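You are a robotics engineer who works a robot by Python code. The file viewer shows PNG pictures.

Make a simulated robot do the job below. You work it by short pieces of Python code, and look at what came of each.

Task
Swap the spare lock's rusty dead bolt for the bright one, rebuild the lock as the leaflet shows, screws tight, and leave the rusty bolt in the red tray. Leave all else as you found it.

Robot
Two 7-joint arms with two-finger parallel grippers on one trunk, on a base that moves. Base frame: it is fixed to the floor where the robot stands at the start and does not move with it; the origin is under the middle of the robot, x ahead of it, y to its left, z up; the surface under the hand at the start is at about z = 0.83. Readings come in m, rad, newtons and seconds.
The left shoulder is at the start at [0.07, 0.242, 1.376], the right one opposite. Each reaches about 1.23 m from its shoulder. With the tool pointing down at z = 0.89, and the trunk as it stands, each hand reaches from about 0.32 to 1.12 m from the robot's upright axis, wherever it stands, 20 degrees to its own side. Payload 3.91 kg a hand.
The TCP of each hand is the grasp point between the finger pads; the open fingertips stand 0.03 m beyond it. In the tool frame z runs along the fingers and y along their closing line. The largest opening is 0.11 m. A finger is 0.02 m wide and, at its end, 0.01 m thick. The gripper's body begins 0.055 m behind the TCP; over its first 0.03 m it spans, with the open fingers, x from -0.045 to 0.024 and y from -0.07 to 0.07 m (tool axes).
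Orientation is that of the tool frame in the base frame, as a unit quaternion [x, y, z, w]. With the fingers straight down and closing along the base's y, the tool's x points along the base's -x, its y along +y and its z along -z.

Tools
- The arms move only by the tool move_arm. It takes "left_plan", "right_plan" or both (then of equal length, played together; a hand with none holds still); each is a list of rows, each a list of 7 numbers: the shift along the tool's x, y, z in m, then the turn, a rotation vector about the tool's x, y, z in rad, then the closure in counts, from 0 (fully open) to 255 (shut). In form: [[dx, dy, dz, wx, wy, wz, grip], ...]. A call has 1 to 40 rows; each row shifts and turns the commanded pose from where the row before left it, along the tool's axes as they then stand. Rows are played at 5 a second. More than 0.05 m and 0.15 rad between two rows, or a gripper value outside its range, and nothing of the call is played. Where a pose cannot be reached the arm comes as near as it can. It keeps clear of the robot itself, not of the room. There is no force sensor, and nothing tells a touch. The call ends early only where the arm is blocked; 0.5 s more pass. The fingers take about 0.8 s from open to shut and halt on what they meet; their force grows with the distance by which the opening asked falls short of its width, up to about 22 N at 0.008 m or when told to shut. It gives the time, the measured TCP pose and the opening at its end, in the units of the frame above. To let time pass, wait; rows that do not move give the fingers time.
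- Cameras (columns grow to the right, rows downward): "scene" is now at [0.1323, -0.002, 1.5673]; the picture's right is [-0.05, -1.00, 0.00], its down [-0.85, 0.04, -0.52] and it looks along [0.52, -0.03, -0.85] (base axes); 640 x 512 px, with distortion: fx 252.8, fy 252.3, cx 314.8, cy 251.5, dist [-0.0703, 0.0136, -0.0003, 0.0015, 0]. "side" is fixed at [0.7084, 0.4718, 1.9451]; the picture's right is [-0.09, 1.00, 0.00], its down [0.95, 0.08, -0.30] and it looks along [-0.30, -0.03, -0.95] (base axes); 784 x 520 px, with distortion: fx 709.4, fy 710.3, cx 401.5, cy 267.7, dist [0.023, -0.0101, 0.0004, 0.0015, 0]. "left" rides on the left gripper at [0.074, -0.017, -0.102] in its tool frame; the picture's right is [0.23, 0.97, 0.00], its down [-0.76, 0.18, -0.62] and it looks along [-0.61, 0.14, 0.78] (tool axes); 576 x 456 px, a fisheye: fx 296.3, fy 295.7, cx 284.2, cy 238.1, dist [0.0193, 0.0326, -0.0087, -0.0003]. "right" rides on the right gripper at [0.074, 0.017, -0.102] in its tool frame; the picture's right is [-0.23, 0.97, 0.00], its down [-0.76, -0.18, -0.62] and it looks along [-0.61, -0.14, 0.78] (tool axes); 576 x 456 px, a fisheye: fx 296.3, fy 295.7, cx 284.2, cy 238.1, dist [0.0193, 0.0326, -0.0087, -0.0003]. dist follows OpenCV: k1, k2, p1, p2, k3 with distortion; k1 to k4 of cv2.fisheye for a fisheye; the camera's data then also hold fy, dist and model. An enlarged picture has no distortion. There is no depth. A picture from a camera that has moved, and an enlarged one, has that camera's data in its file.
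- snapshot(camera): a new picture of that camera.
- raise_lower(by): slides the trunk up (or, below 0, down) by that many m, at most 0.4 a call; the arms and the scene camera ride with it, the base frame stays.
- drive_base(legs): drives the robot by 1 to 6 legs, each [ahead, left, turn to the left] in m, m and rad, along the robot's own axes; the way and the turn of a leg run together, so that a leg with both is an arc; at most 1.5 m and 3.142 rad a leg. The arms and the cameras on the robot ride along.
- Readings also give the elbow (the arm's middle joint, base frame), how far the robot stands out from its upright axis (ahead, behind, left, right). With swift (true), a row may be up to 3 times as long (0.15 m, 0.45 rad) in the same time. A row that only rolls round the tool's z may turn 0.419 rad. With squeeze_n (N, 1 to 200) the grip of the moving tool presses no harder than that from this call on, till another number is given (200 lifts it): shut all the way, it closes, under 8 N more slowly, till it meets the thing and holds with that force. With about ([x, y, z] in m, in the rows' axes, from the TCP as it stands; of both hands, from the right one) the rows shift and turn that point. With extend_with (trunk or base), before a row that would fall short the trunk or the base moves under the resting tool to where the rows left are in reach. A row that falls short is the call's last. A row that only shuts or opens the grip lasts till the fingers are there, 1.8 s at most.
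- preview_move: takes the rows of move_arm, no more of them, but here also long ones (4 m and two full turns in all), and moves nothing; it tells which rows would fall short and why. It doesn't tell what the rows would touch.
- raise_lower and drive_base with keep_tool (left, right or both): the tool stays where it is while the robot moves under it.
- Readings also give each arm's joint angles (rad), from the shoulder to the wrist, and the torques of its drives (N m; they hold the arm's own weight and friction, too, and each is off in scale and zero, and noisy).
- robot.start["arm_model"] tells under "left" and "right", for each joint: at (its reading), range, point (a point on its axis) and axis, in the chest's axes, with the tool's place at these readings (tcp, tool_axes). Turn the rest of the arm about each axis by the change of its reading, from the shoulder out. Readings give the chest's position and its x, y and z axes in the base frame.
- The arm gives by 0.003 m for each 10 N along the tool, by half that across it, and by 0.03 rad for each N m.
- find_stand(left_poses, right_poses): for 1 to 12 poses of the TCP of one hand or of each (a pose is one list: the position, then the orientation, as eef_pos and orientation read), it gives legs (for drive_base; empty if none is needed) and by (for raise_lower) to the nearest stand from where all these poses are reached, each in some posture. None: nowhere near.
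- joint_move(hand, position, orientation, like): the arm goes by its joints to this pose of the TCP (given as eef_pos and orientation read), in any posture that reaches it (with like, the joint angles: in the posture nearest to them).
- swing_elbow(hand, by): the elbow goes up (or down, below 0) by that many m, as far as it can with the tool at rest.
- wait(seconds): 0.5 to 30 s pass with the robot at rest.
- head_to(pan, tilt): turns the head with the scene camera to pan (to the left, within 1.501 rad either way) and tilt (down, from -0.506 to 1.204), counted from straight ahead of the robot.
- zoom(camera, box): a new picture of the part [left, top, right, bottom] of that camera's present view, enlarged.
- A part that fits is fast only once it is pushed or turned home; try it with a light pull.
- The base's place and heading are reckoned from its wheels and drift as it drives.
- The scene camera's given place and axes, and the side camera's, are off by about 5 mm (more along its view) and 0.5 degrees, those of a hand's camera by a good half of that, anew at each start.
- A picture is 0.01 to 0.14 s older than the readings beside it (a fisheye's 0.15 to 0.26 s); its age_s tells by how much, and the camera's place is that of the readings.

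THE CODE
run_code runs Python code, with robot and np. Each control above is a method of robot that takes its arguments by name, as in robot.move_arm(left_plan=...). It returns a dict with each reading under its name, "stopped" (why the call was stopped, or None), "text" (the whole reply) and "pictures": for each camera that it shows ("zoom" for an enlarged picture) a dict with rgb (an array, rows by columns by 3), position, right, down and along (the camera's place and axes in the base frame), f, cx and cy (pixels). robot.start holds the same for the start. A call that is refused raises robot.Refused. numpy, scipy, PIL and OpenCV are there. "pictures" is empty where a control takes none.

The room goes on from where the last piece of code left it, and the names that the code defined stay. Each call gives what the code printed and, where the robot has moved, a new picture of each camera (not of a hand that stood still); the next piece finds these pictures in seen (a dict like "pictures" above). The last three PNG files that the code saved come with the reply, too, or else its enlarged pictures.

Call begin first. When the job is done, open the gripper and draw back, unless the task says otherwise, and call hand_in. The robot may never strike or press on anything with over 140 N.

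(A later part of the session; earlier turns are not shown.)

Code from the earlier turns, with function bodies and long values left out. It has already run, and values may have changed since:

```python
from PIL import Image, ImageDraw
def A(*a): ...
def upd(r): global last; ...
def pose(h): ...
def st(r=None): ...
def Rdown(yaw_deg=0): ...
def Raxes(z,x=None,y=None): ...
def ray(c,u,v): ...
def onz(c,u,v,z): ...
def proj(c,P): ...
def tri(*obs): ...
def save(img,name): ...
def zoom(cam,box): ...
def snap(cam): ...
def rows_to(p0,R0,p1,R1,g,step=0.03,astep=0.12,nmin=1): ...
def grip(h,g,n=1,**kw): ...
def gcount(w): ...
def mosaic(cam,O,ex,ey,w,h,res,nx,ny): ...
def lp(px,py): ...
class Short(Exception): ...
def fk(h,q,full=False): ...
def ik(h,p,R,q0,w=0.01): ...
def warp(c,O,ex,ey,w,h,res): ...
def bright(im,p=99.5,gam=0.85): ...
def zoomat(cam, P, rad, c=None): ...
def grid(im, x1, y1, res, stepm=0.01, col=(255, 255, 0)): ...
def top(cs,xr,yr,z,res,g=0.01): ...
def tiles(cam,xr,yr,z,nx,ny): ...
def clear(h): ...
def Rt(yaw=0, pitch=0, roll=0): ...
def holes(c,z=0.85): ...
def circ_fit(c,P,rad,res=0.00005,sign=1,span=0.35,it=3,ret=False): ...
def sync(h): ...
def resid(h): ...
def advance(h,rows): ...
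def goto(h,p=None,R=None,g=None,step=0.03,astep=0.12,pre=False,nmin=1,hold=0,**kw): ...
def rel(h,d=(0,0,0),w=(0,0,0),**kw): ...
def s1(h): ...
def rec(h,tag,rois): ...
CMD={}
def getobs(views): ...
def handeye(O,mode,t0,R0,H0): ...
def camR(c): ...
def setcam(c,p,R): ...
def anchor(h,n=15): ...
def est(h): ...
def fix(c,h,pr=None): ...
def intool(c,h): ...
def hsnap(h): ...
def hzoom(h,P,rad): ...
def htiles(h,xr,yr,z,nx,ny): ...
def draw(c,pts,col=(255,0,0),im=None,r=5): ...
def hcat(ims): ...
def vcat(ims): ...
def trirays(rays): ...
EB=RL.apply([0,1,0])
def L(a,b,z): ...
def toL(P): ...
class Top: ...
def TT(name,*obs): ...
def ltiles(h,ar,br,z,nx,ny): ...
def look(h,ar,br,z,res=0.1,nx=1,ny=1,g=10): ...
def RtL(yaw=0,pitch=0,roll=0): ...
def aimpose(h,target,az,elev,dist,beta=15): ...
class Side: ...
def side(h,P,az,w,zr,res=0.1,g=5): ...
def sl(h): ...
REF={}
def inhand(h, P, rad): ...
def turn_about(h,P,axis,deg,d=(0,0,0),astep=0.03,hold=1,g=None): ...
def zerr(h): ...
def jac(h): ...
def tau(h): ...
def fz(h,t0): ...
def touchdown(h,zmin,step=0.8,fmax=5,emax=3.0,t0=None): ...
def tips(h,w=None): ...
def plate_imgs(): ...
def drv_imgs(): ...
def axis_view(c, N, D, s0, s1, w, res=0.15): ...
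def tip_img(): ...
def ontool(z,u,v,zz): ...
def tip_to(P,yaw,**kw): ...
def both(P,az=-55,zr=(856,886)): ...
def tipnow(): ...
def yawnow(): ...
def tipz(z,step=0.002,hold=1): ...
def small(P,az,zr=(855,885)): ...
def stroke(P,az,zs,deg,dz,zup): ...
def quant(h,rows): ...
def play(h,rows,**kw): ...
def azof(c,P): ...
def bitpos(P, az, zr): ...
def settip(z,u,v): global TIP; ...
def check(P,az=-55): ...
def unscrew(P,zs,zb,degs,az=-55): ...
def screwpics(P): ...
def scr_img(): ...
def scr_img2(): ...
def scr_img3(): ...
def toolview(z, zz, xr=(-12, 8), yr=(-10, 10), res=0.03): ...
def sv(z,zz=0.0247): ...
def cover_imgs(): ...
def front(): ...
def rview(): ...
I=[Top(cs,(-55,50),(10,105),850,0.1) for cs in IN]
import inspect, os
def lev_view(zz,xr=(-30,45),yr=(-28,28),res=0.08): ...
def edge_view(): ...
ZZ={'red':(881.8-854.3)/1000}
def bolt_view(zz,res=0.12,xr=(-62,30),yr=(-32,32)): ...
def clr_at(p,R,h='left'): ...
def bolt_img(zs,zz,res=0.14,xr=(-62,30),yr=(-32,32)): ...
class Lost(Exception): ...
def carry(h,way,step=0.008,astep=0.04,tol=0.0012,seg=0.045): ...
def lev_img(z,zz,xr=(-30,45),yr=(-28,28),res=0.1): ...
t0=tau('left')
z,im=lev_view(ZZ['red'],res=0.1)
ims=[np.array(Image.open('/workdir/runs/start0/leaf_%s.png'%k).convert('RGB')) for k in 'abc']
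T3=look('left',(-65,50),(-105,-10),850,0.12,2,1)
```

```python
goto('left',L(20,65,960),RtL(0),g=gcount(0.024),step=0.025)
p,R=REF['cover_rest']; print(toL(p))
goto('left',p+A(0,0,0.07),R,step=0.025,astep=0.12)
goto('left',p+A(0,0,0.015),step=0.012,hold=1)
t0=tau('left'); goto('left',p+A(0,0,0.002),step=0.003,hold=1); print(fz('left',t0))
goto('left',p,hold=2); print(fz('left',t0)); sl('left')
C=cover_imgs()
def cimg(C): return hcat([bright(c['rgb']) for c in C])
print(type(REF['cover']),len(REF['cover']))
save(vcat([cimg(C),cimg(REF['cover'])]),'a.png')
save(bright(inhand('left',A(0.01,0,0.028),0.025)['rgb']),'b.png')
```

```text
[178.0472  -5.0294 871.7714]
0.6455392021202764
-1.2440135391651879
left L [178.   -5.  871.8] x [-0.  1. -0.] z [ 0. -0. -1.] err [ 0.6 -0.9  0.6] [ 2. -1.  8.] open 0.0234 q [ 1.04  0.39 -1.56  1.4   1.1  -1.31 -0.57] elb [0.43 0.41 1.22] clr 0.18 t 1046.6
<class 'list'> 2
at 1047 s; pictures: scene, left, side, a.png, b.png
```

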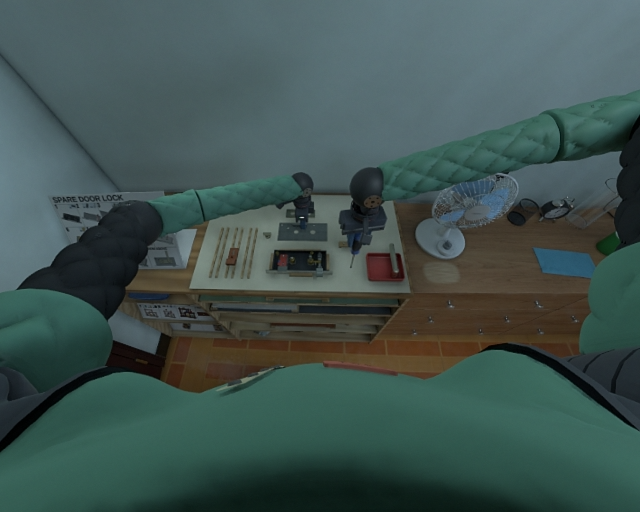

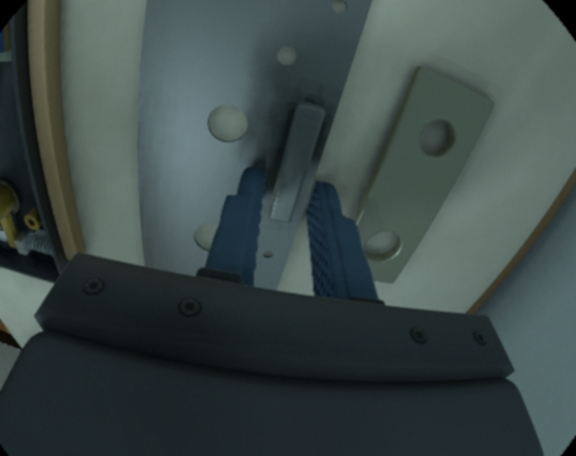

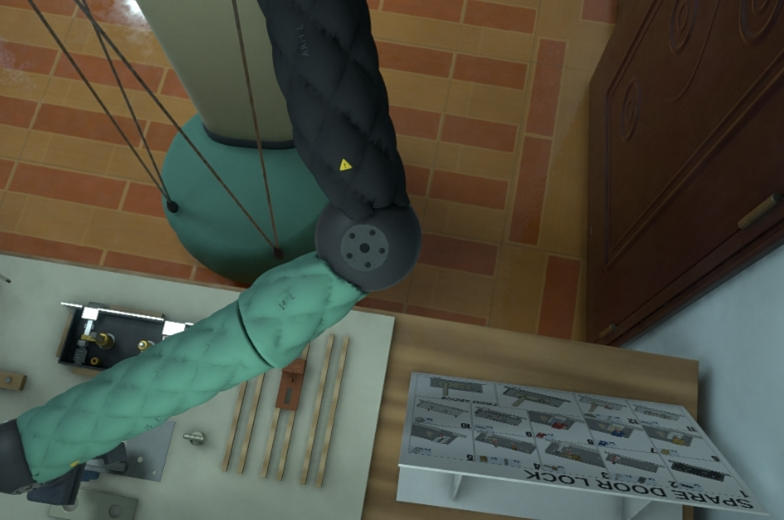

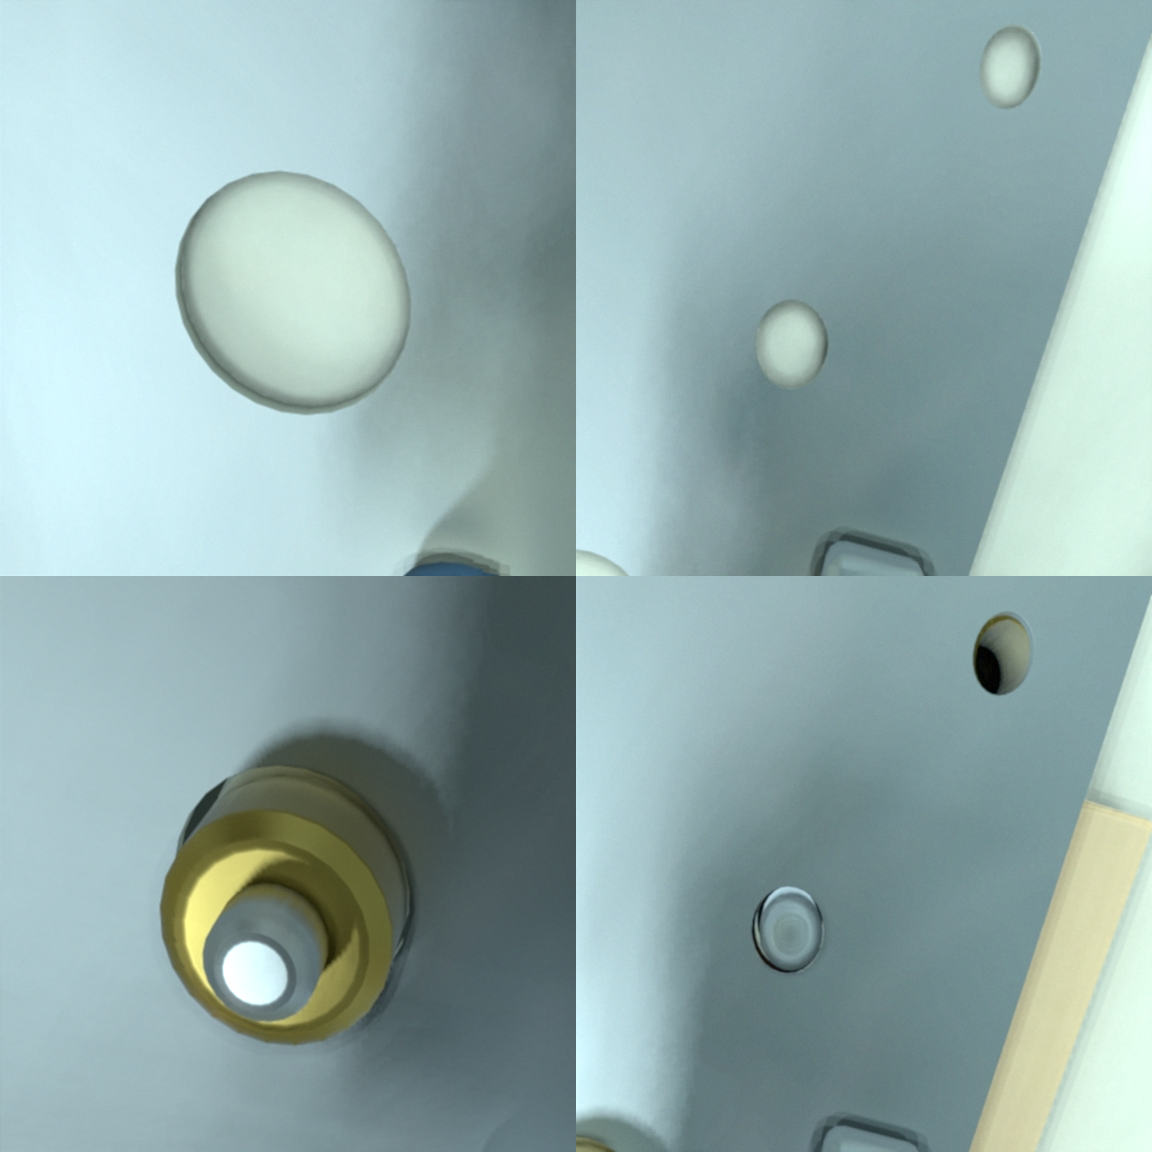

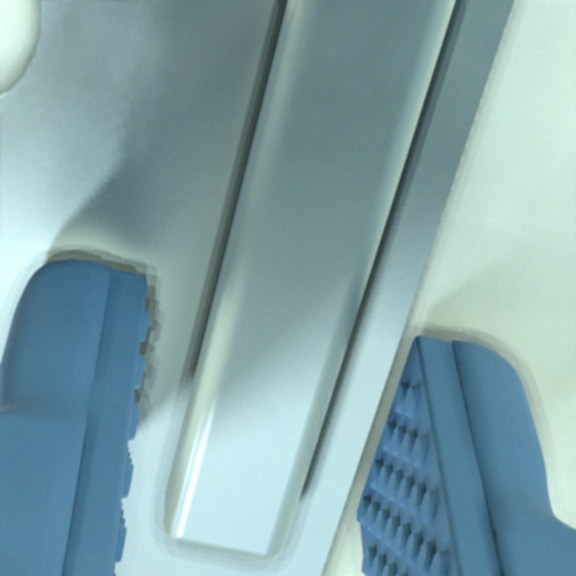

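```python
rel('left',EB*0.0005,hold=1)
grip('left',255,3,squeeze_n=200)
rel('left',[0,0,0.008],step=0.002,hold=3)
C=cover_imgs(); sl('left')
save(vcat([cimg(C),cimg(REF['cover_915'])]),'a.png')
c=zoomat('scene',L(150,0,850),0.13); save(bright(c['rgb']),'b.png')
```

```text
opening 0.0118
left L [178.   -4.5 879.8] x [-0.  1. -0.] z [ 0. -0. -1.] err [3.1 0.9 0.7] [ 2.  2. -0.] open 0.0118 q [ 1.04  0.39 -1.55  1.41  1.1  -1.31 -0.58] elb [0.44 0.42 1.22] clr 0.18 t 1049.8
at 1050 s; pictures: scene, left, side, a.png, b.png
```

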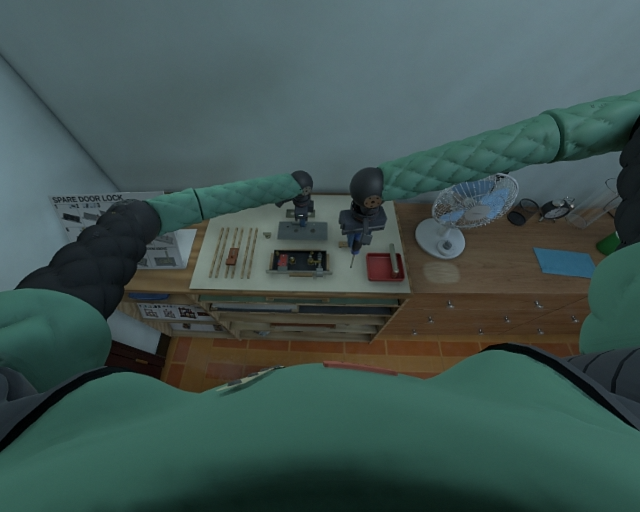

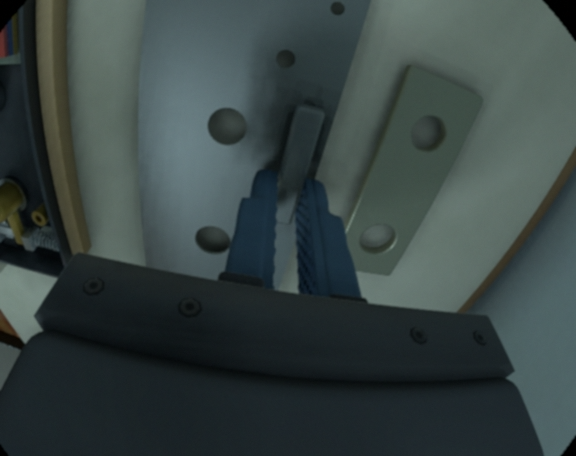

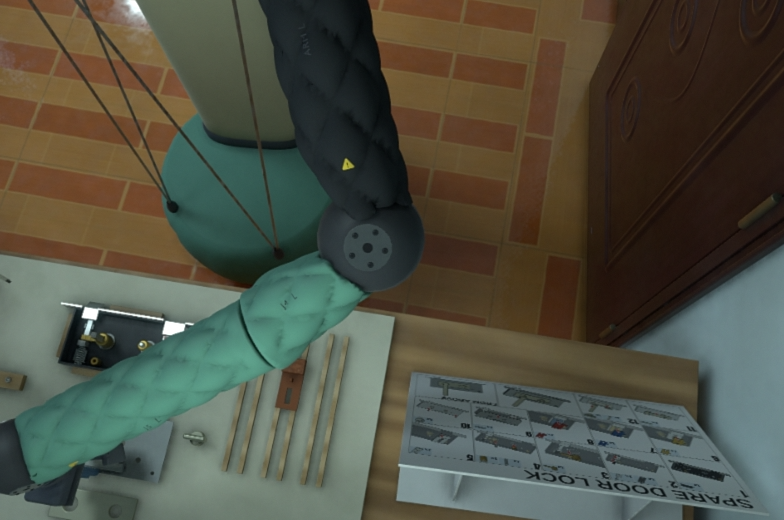

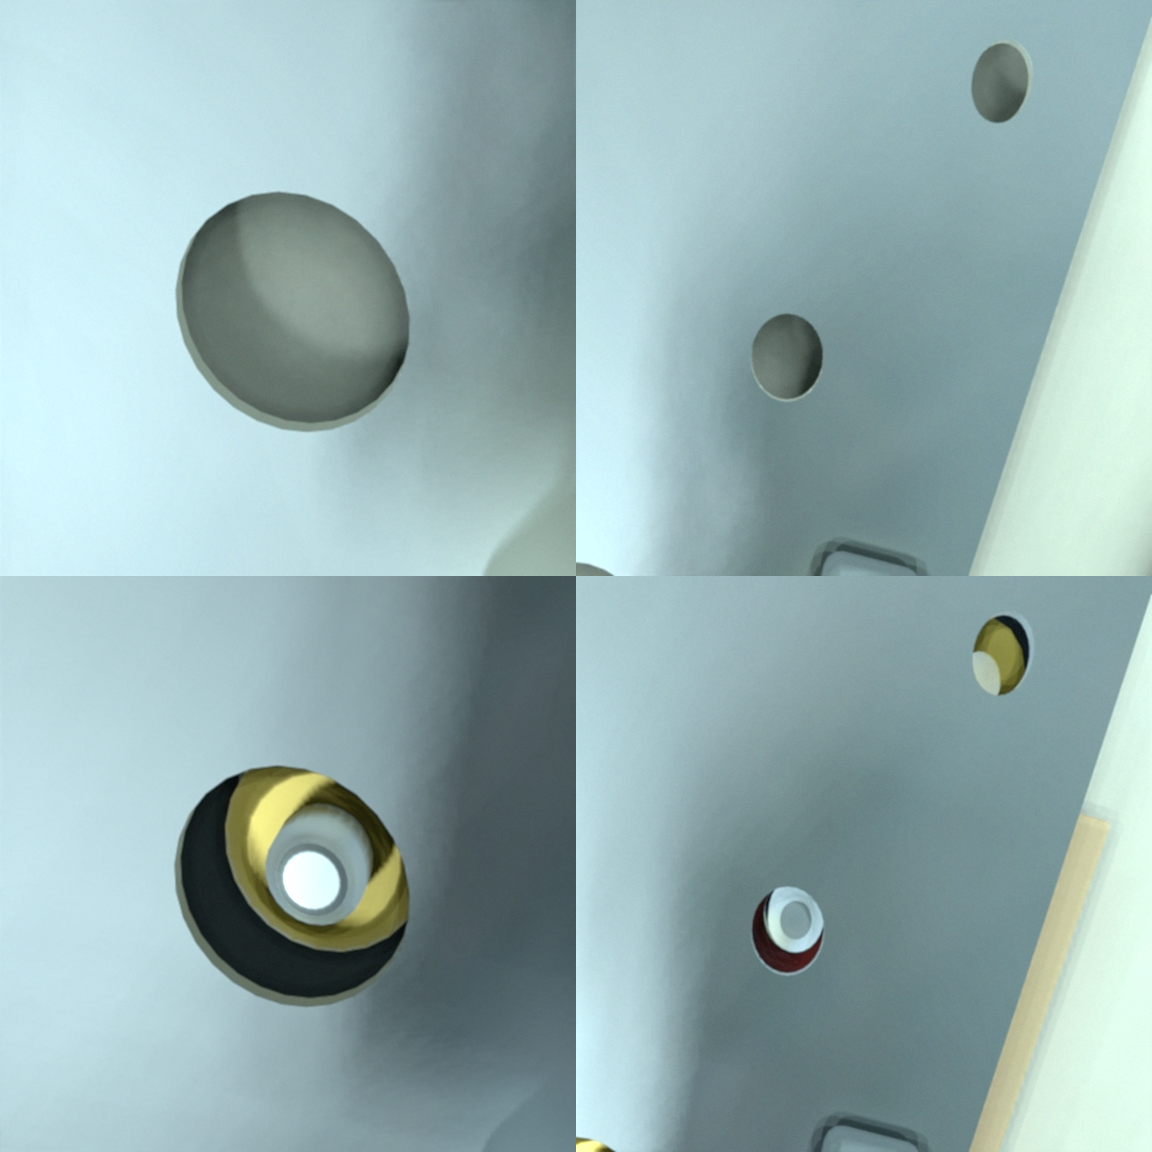

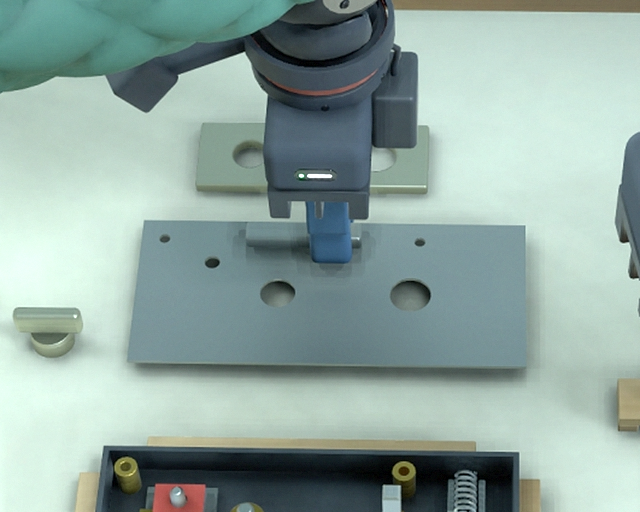

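```python
carry('left',[(L(175,-4.5,900),None),(L(150,-3,942),None),(L(32.0,0,942),None)],step=0.006,tol=0.0008)
goto('left',L(32.0,0,936),step=0.002,hold=2); t0=tau('left')
touchdown('left',915,step=3.0,fmax=4.5,t0=t0); upd(robot.wait(seconds=0.5))
C=cover_imgs(); sl('left')
save(vcat([cimg(C),cimg(REF['cover_915'])]),'a.png')
c=zoomat('scene',L(0,0,870),0.13); save(bright(c['rgb']),'b.png')
```

```text
z,err,F [(933.0, -0.2, 0.8), (930.0, -1.0, -0.6), (927.0, -0.8, 0.7), (924.0, -0.9, 0.1), (921.0, -0.8, 0.6), (918.0, -0.7, -0.0)]
left L [ 32.  -0. 918.] x [-0.  1. -0.] z [ 0. -0. -1.] err [-0.6  0.1 -0.6] [ 3.  0. -0.] open 0.0118 q [ 1.    0.55 -1.58  1.82  1.01 -1.4  -0.33] elb [0.4  0.49 1.22] clr 0.20 t 1064.2
at 1064 s; pictures: scene, left, side, a.png, b.png
```

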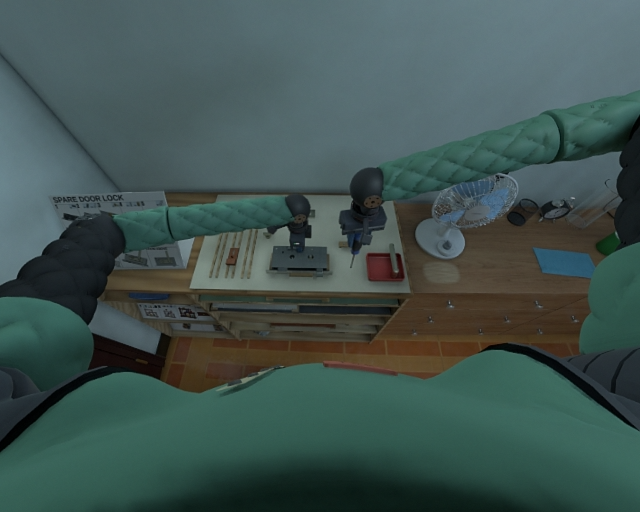

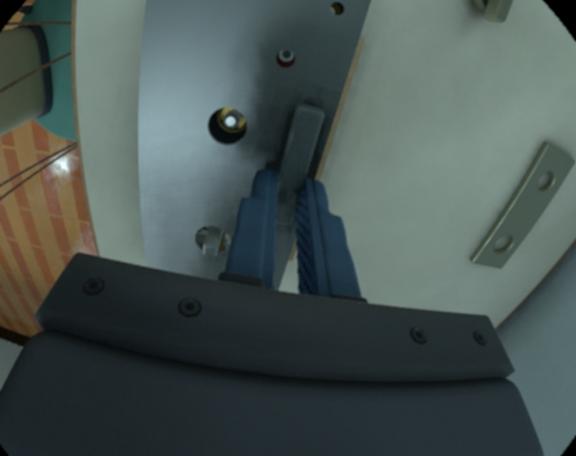

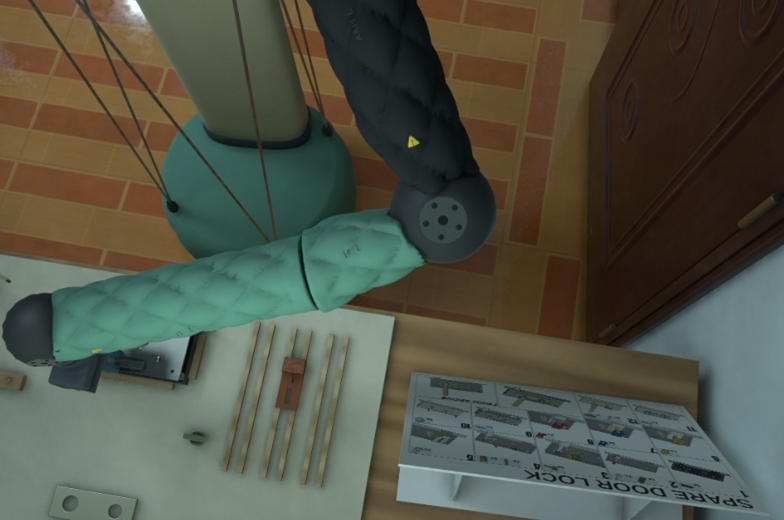

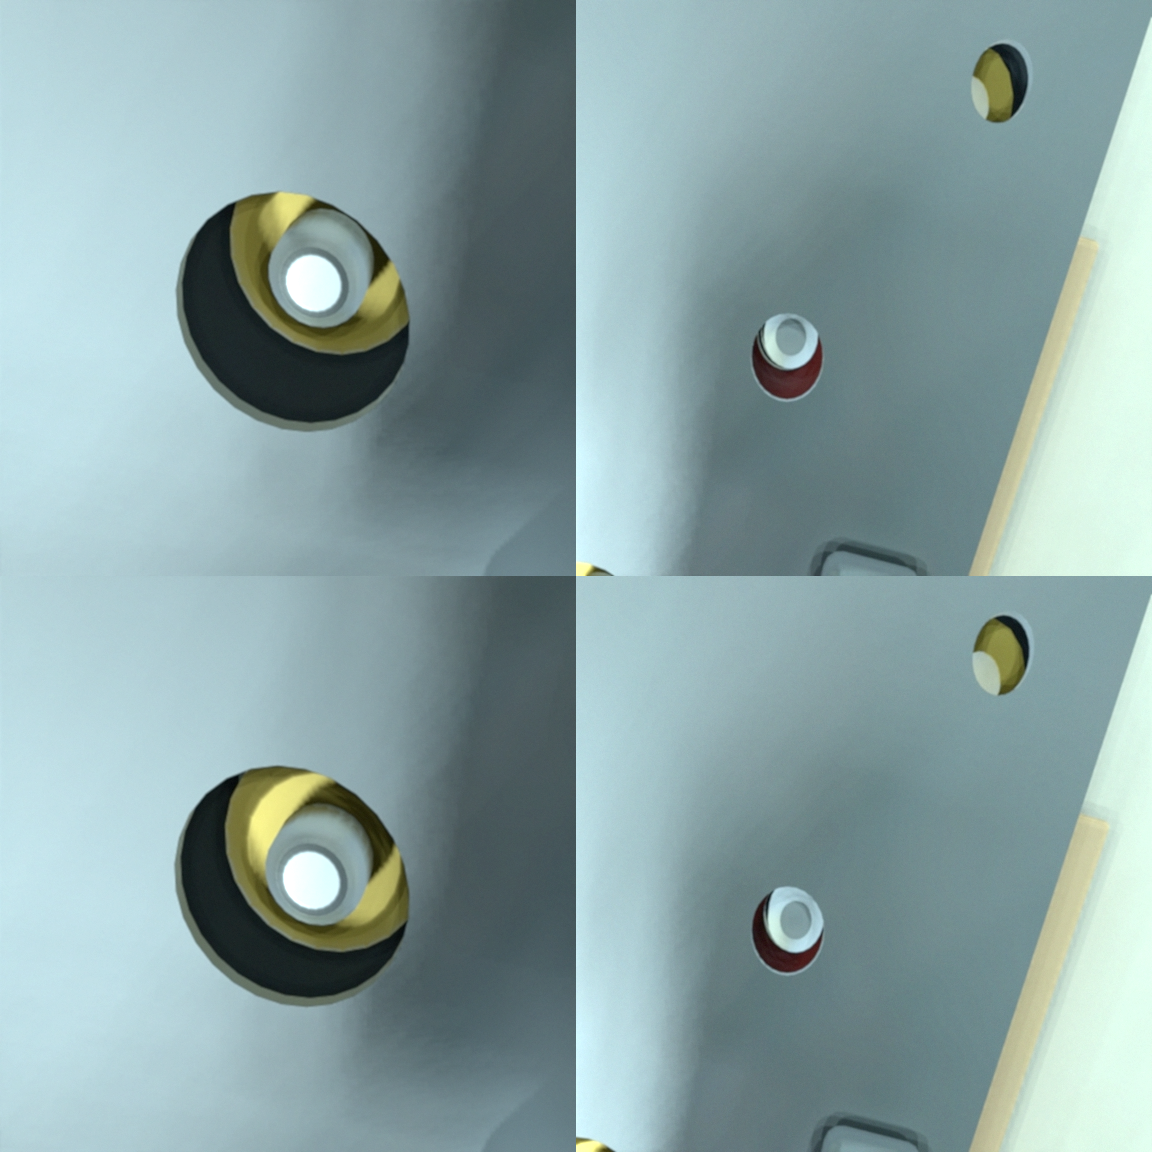

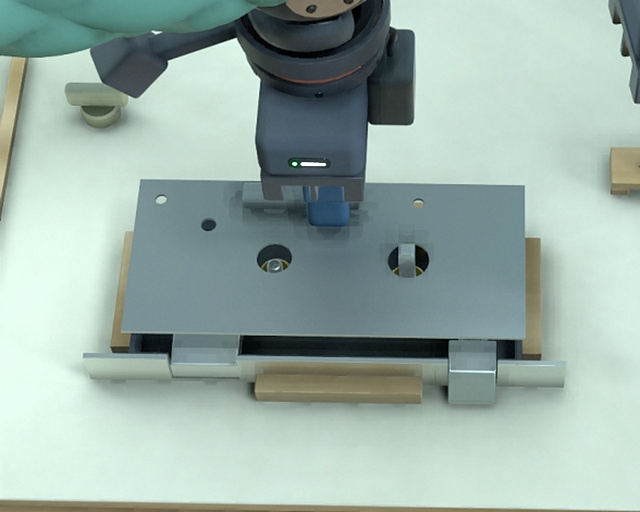

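```python
goto('left',L(31.8,0.1,914),step=0.002,hold=1)
touchdown('left',904.9,step=1.5,fmax=4.5,t0=t0); upd(robot.wait(seconds=0.5))
C=cover_imgs(); sl('left')
save(vcat([cimg(C),cimg(REF['cover_905'])]),'a.png')
```

```text
z,err,F [(912.5, 0.1, 0.9), (911.0, 0.0, 2.1), (909.5, -0.3, 0.7), (908.0, -0.5, 0.9), (906.5, -0.6, 0.4), (905.0, -1.6, 0.9)]
left L [ 31.8   0.1 905. ] x [-0.  1. -0.] z [ 0. -0. -1.] err [ 2.   0.7 -1.5] [ 3.  0. -0.] open 0.0118 q [ 0.99  0.54 -1.59  1.8   1.   -1.39 -0.34] elb [0.39 0.49 1.21] clr 0.20 t 1069.0
at 1069 s; pictures: scene, left, side, a.png
```

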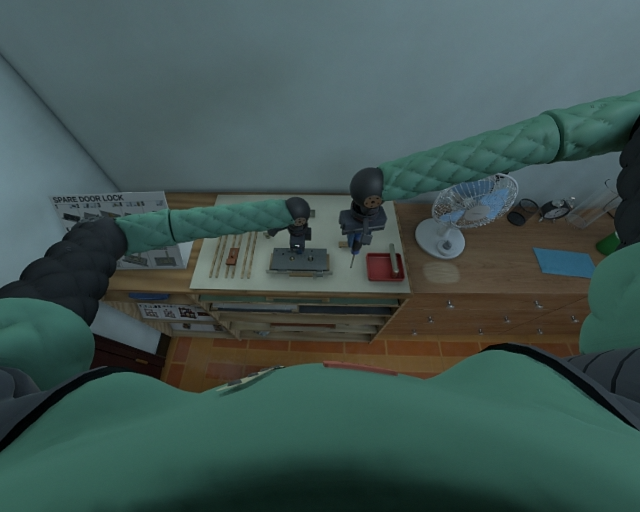

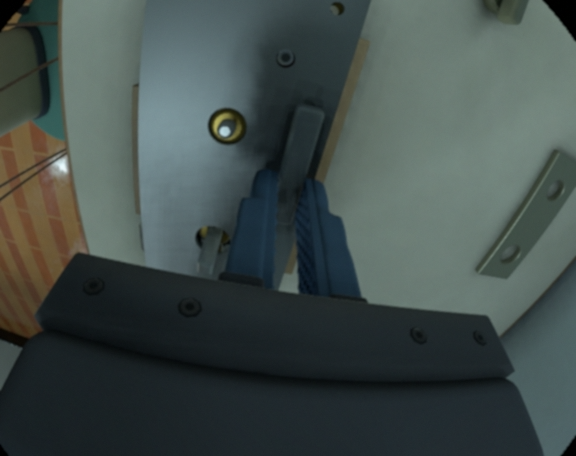

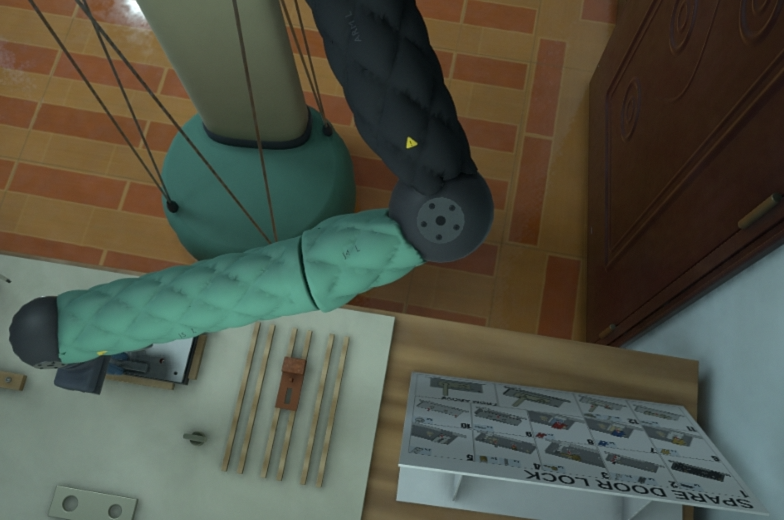

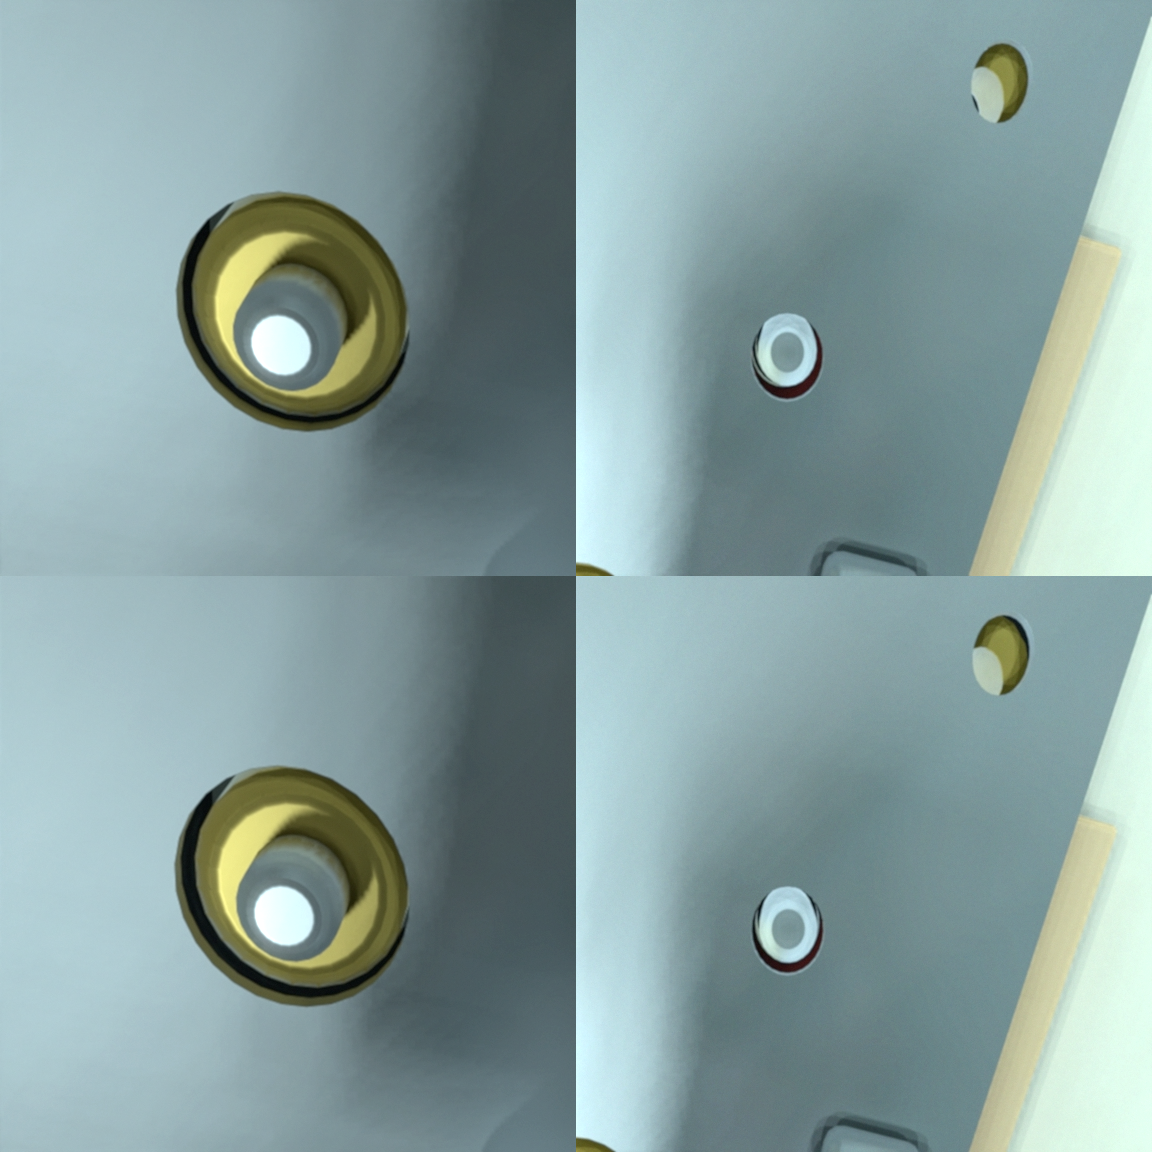

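```python
touchdown('left',895.9,step=1.0,fmax=4.5,t0=t0)
touchdown('left',891.9,step=0.8,fmax=5,t0=t0); upd(robot.wait(seconds=0.5))
C=cover_imgs(); sl('left')
save(vcat([cimg(C),cimg(REF['cover'])]),'a.png')
c=zoomat('scene',L(0,0,870),0.13); save(bright(c['rgb']),'b.png')
```

```text
z,err,F [(904.0, -0.9, 1.0), (903.0, -0.7, 1.7), (902.0, 0.2, 0.7), (901.0, 0.6, 1.3), (900.0, -0.4, 0.7), (899.0, -0.9, -0.0), (898.0, -1.5, 0.3), (897.0, -0.4, 2.7), (896.0, -1.1, 2.3)]
z,err,F [(895.2, -0.3, -0.0), (894.4, -1.8, 0.4), (893.6, -0.9, 0.7), (892.8, -0.4, 1.8), (892.0, 0.2, 3.5)]
left L [ 31.8   0.1 892. ] x [-0.  1. -0.] z [ 0. -0. -1.] err [ 0.6 -0.1  0.2] [ 3.  3. -0.] open 0.0118 q [ 0.99  0.53 -1.6   1.78  1.   -1.37 -0.34] elb [0.39 0.49 1.21] clr 0.20 t 1076.8
at 1077 s; pictures: scene, left, side, a.png, b.png
```

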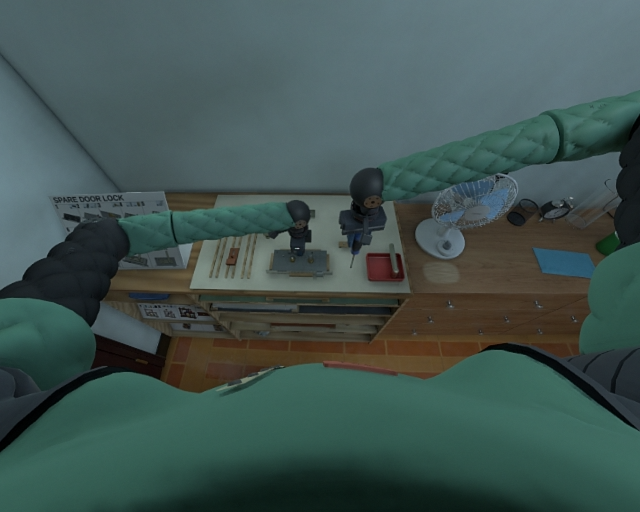

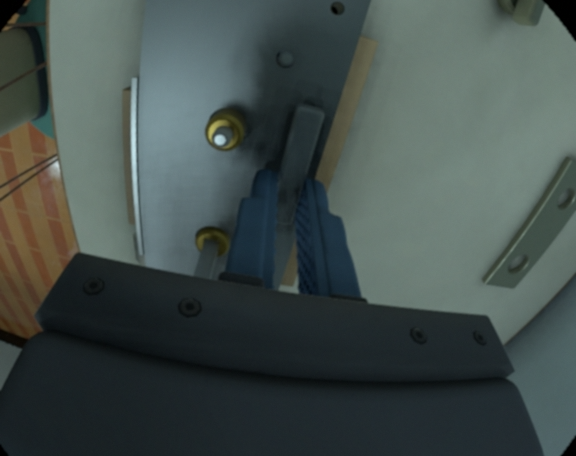

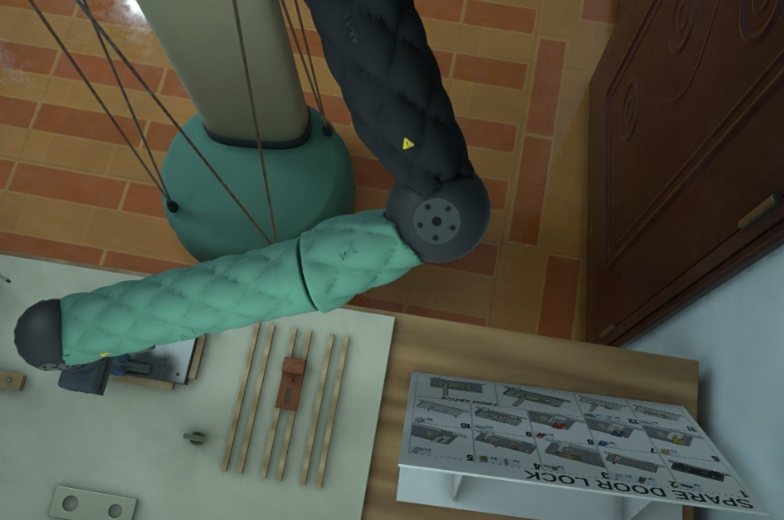

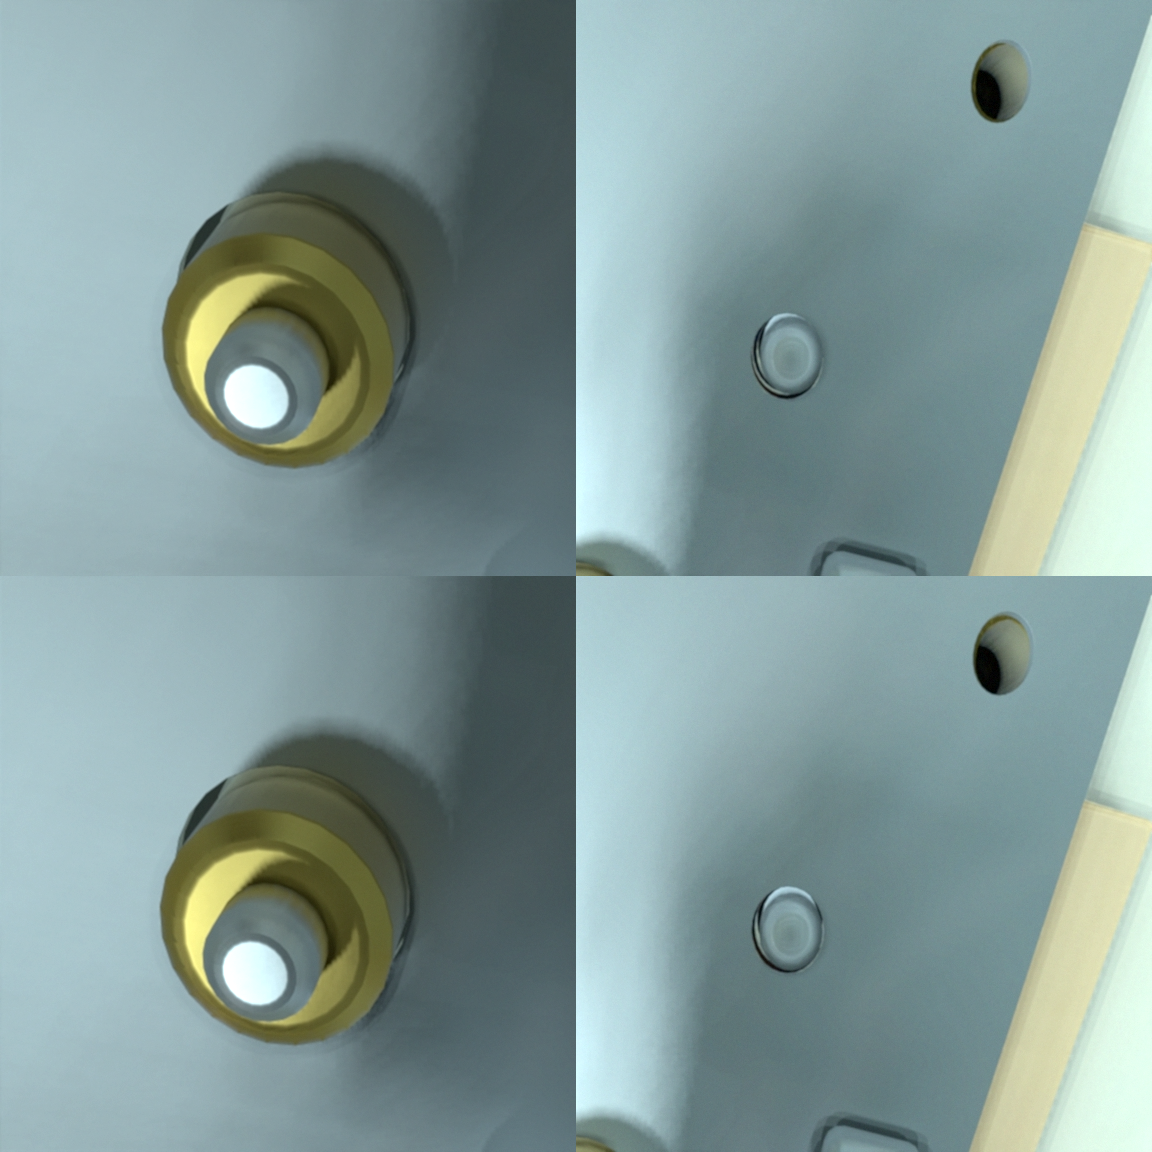

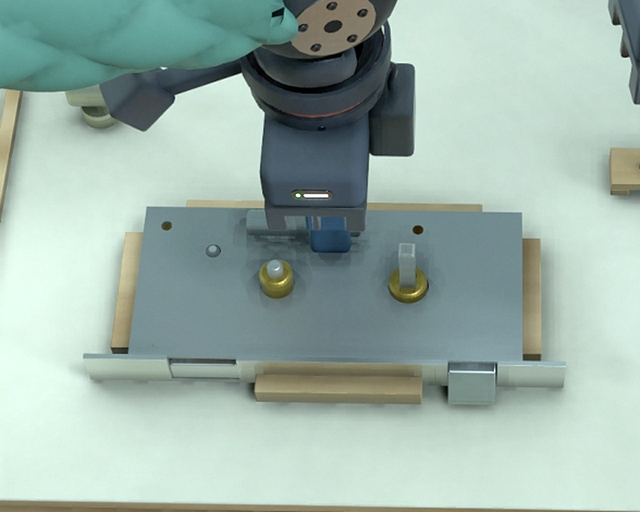

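```python
goto('left',L(31.8,0.1,892.6),hold=1)
grip('left',gcount(0.022),2)
goto('left',L(31.8,0.1,915),step=0.006)
goto('left',L(32,-30,945),g=gcount(0.05),step=0.02,hold=2)
ims=[]
for b in (-45,): 
    ims.append(look('left',(24,42),(b-9,b+9),862,0.04,g=2).im)
goto('left',L(45,30,945),step=0.02,hold=3)
ims.append(look('left',(24,42),(79,97),862,0.04,g=2).im)
save(hcat(ims),'a.png')
print(toL(REF['blk1'][0]),toL(REF['blk2'][0]),toL(REF['scrL_pose'][0]),toL(REF['scrR_pose'][0]))
print([type(REF[k]) for k in ('scr_hole','scr_in','scrR_hole')])
save(hcat([bright(REF[k]['rgb']) if isinstance(REF[k],dict) else bright(REF[k][0]['rgb']) for k in ('scr_hole','scr_in','scrR_hole')]),'b.png')
```

```text
opening 0.0216
[  81.056  -170.8323  882.1087] [  80.8585 -210.3322  882.3217] [ 32.7  87.4 893.8] [ 32.2458 -46.2315 893.7587]
[<class 'dict'>, <class 'dict'>, <class 'dict'>]
at 1083 s; pictures: scene, left, side, a.png, b.png
```

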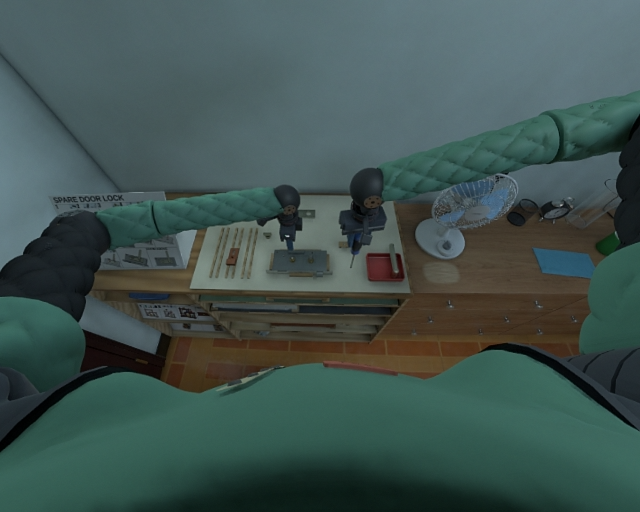

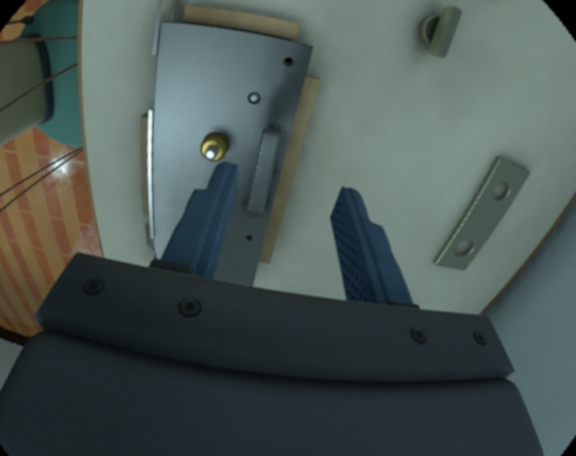

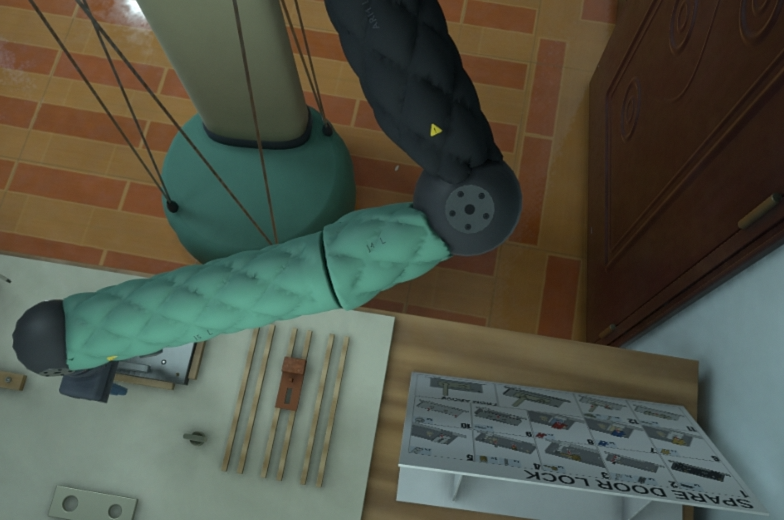

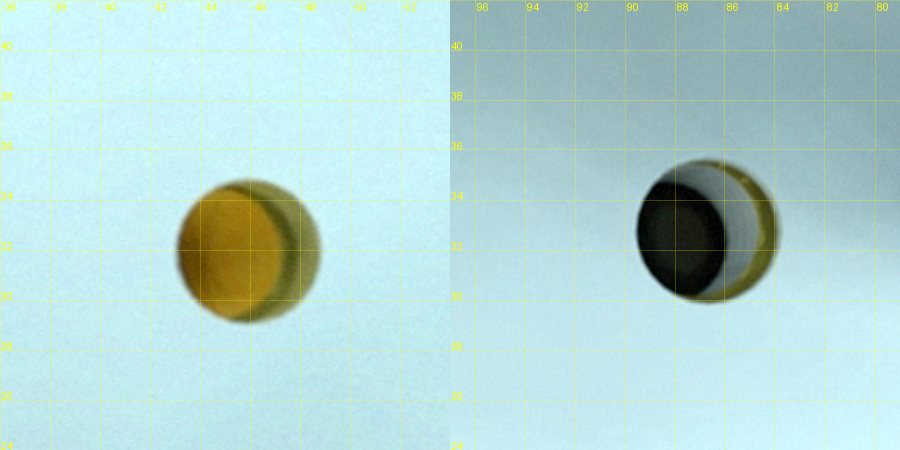

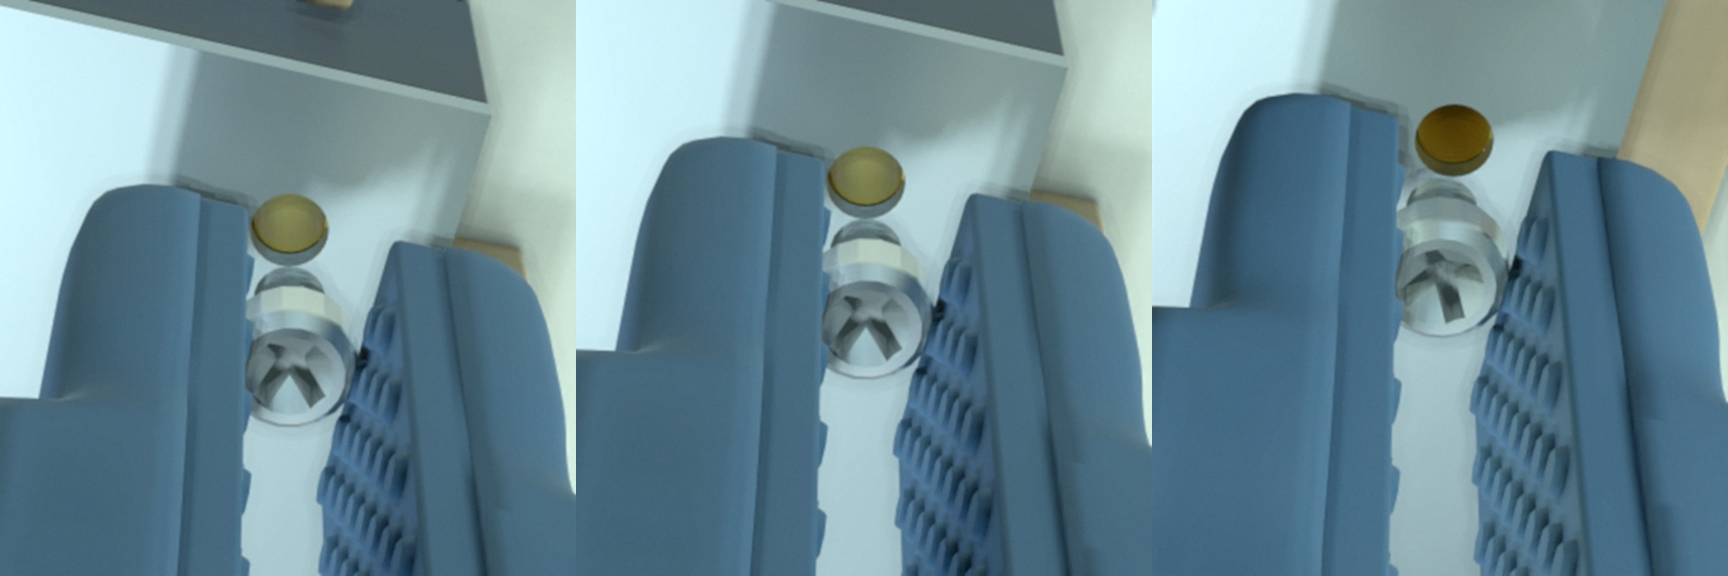

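```python
p,R=REF['blk1']
goto('left',L(81,-100,945),R,g=gcount(0.018),step=0.02)
goto('left',p+A(0,0,0.05),R,step=0.02)
goto('left',p+A(0,0,0.014),R,step=0.008,hold=3); sl('left')
z=scr_img3(); 
save(hcat([bright(z['rgb']),toolview(z,0.0247+0.014,(-12,12),(-12,12),0.04)]),'a.png')
```

```text
left L [  81.  -170.8  896.2] x [-0.  1. -0.] z [ 0. -0. -1.] err [ 1.4 -0.1 -0.4] [ 6. -5. -0.] open 0.0177 q [ 1.01  0.22 -1.59  1.52  1.01 -1.41 -0.3 ] elb [0.44 0.32 1.19] clr 0.22 t 1087.7
at 1088 s; pictures: scene, left, side, a.png
```

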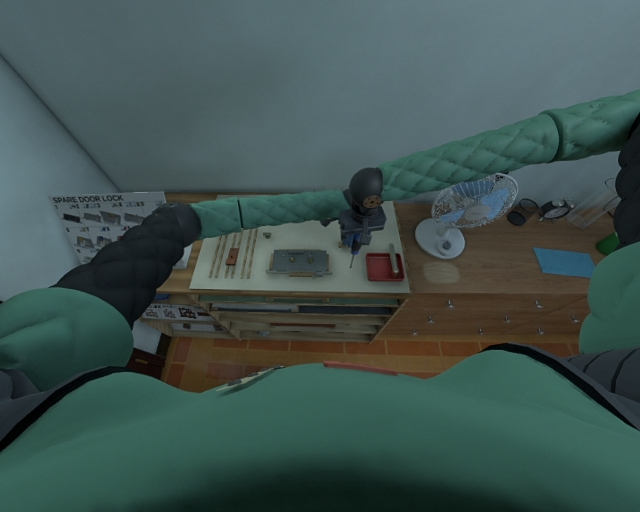

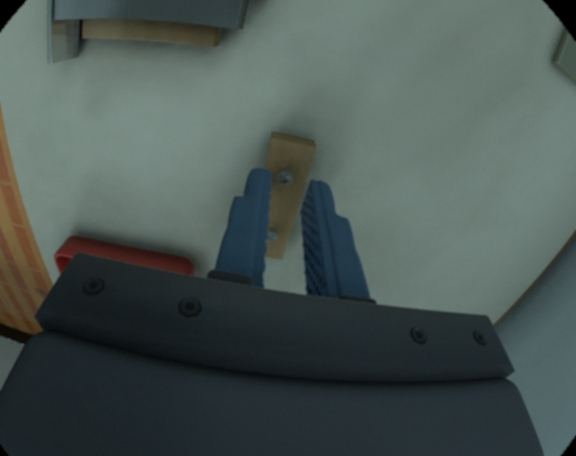

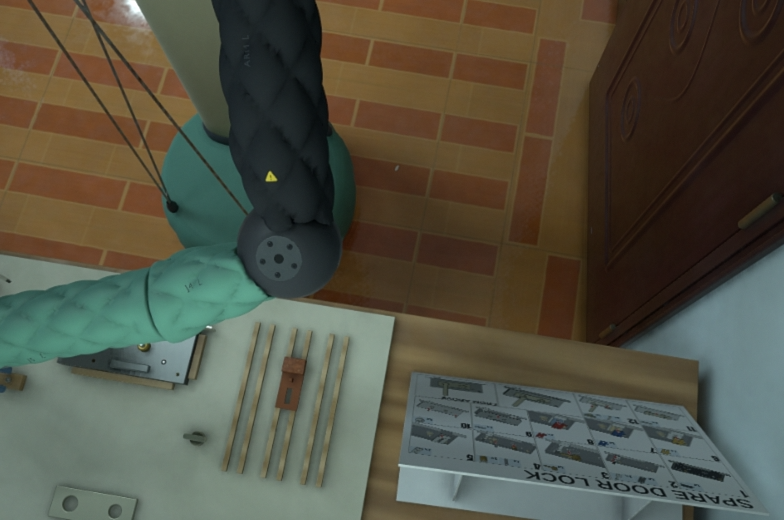

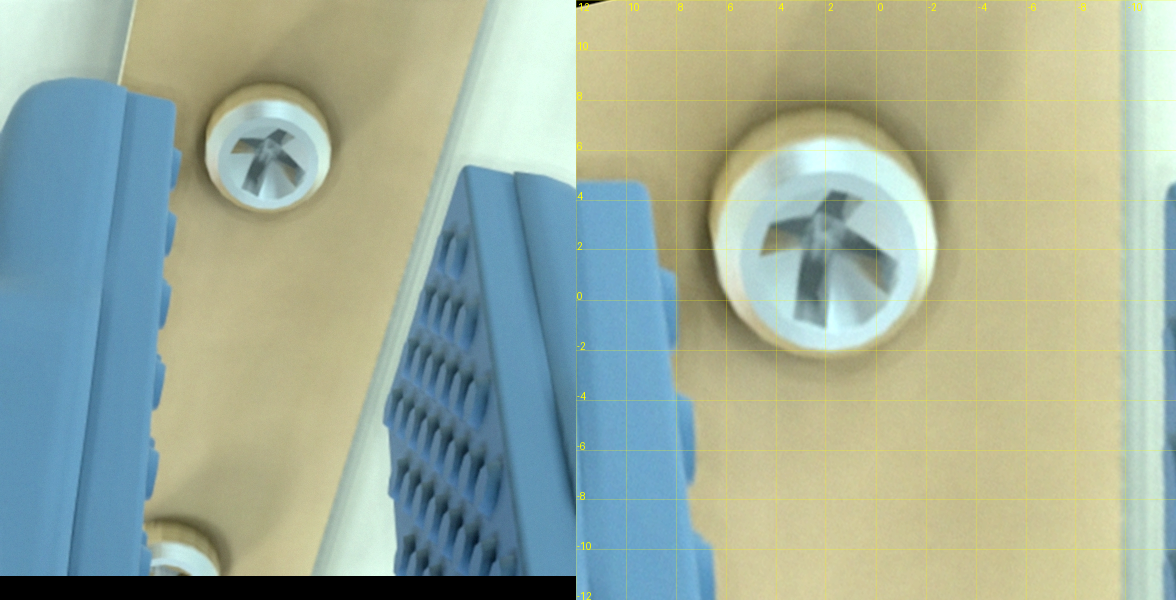

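```python
goto('left',L(79.8,-170.6,885),step=0.004,hold=2); t0=tau('left')
touchdown('left',882.0,step=1.0,fmax=4,t0=t0); upd(robot.wait(seconds=0.5)); sl('left')
z=scr_img3()
save(hcat([bright(z['rgb']),toolview(z,0.027,(-12,12),(-12,12),0.04)]),'a.png')
```

```text
z,err,F [(884.0, -0.1, 0.1), (883.0, 0.5, 0.3)]
left L [  79.8 -170.6  883. ] x [-0.  1. -0.] z [ 0. -0. -1.] err [ 0.9 -0.9  0.5] [ 6. -5. -0.] open 0.0177 q [ 1.    0.22 -1.59  1.5   1.   -1.4  -0.3 ] elb [0.44 0.32 1.18] clr 0.22 t 1090.7
at 1091 s; pictures: scene, left, side, a.png
```

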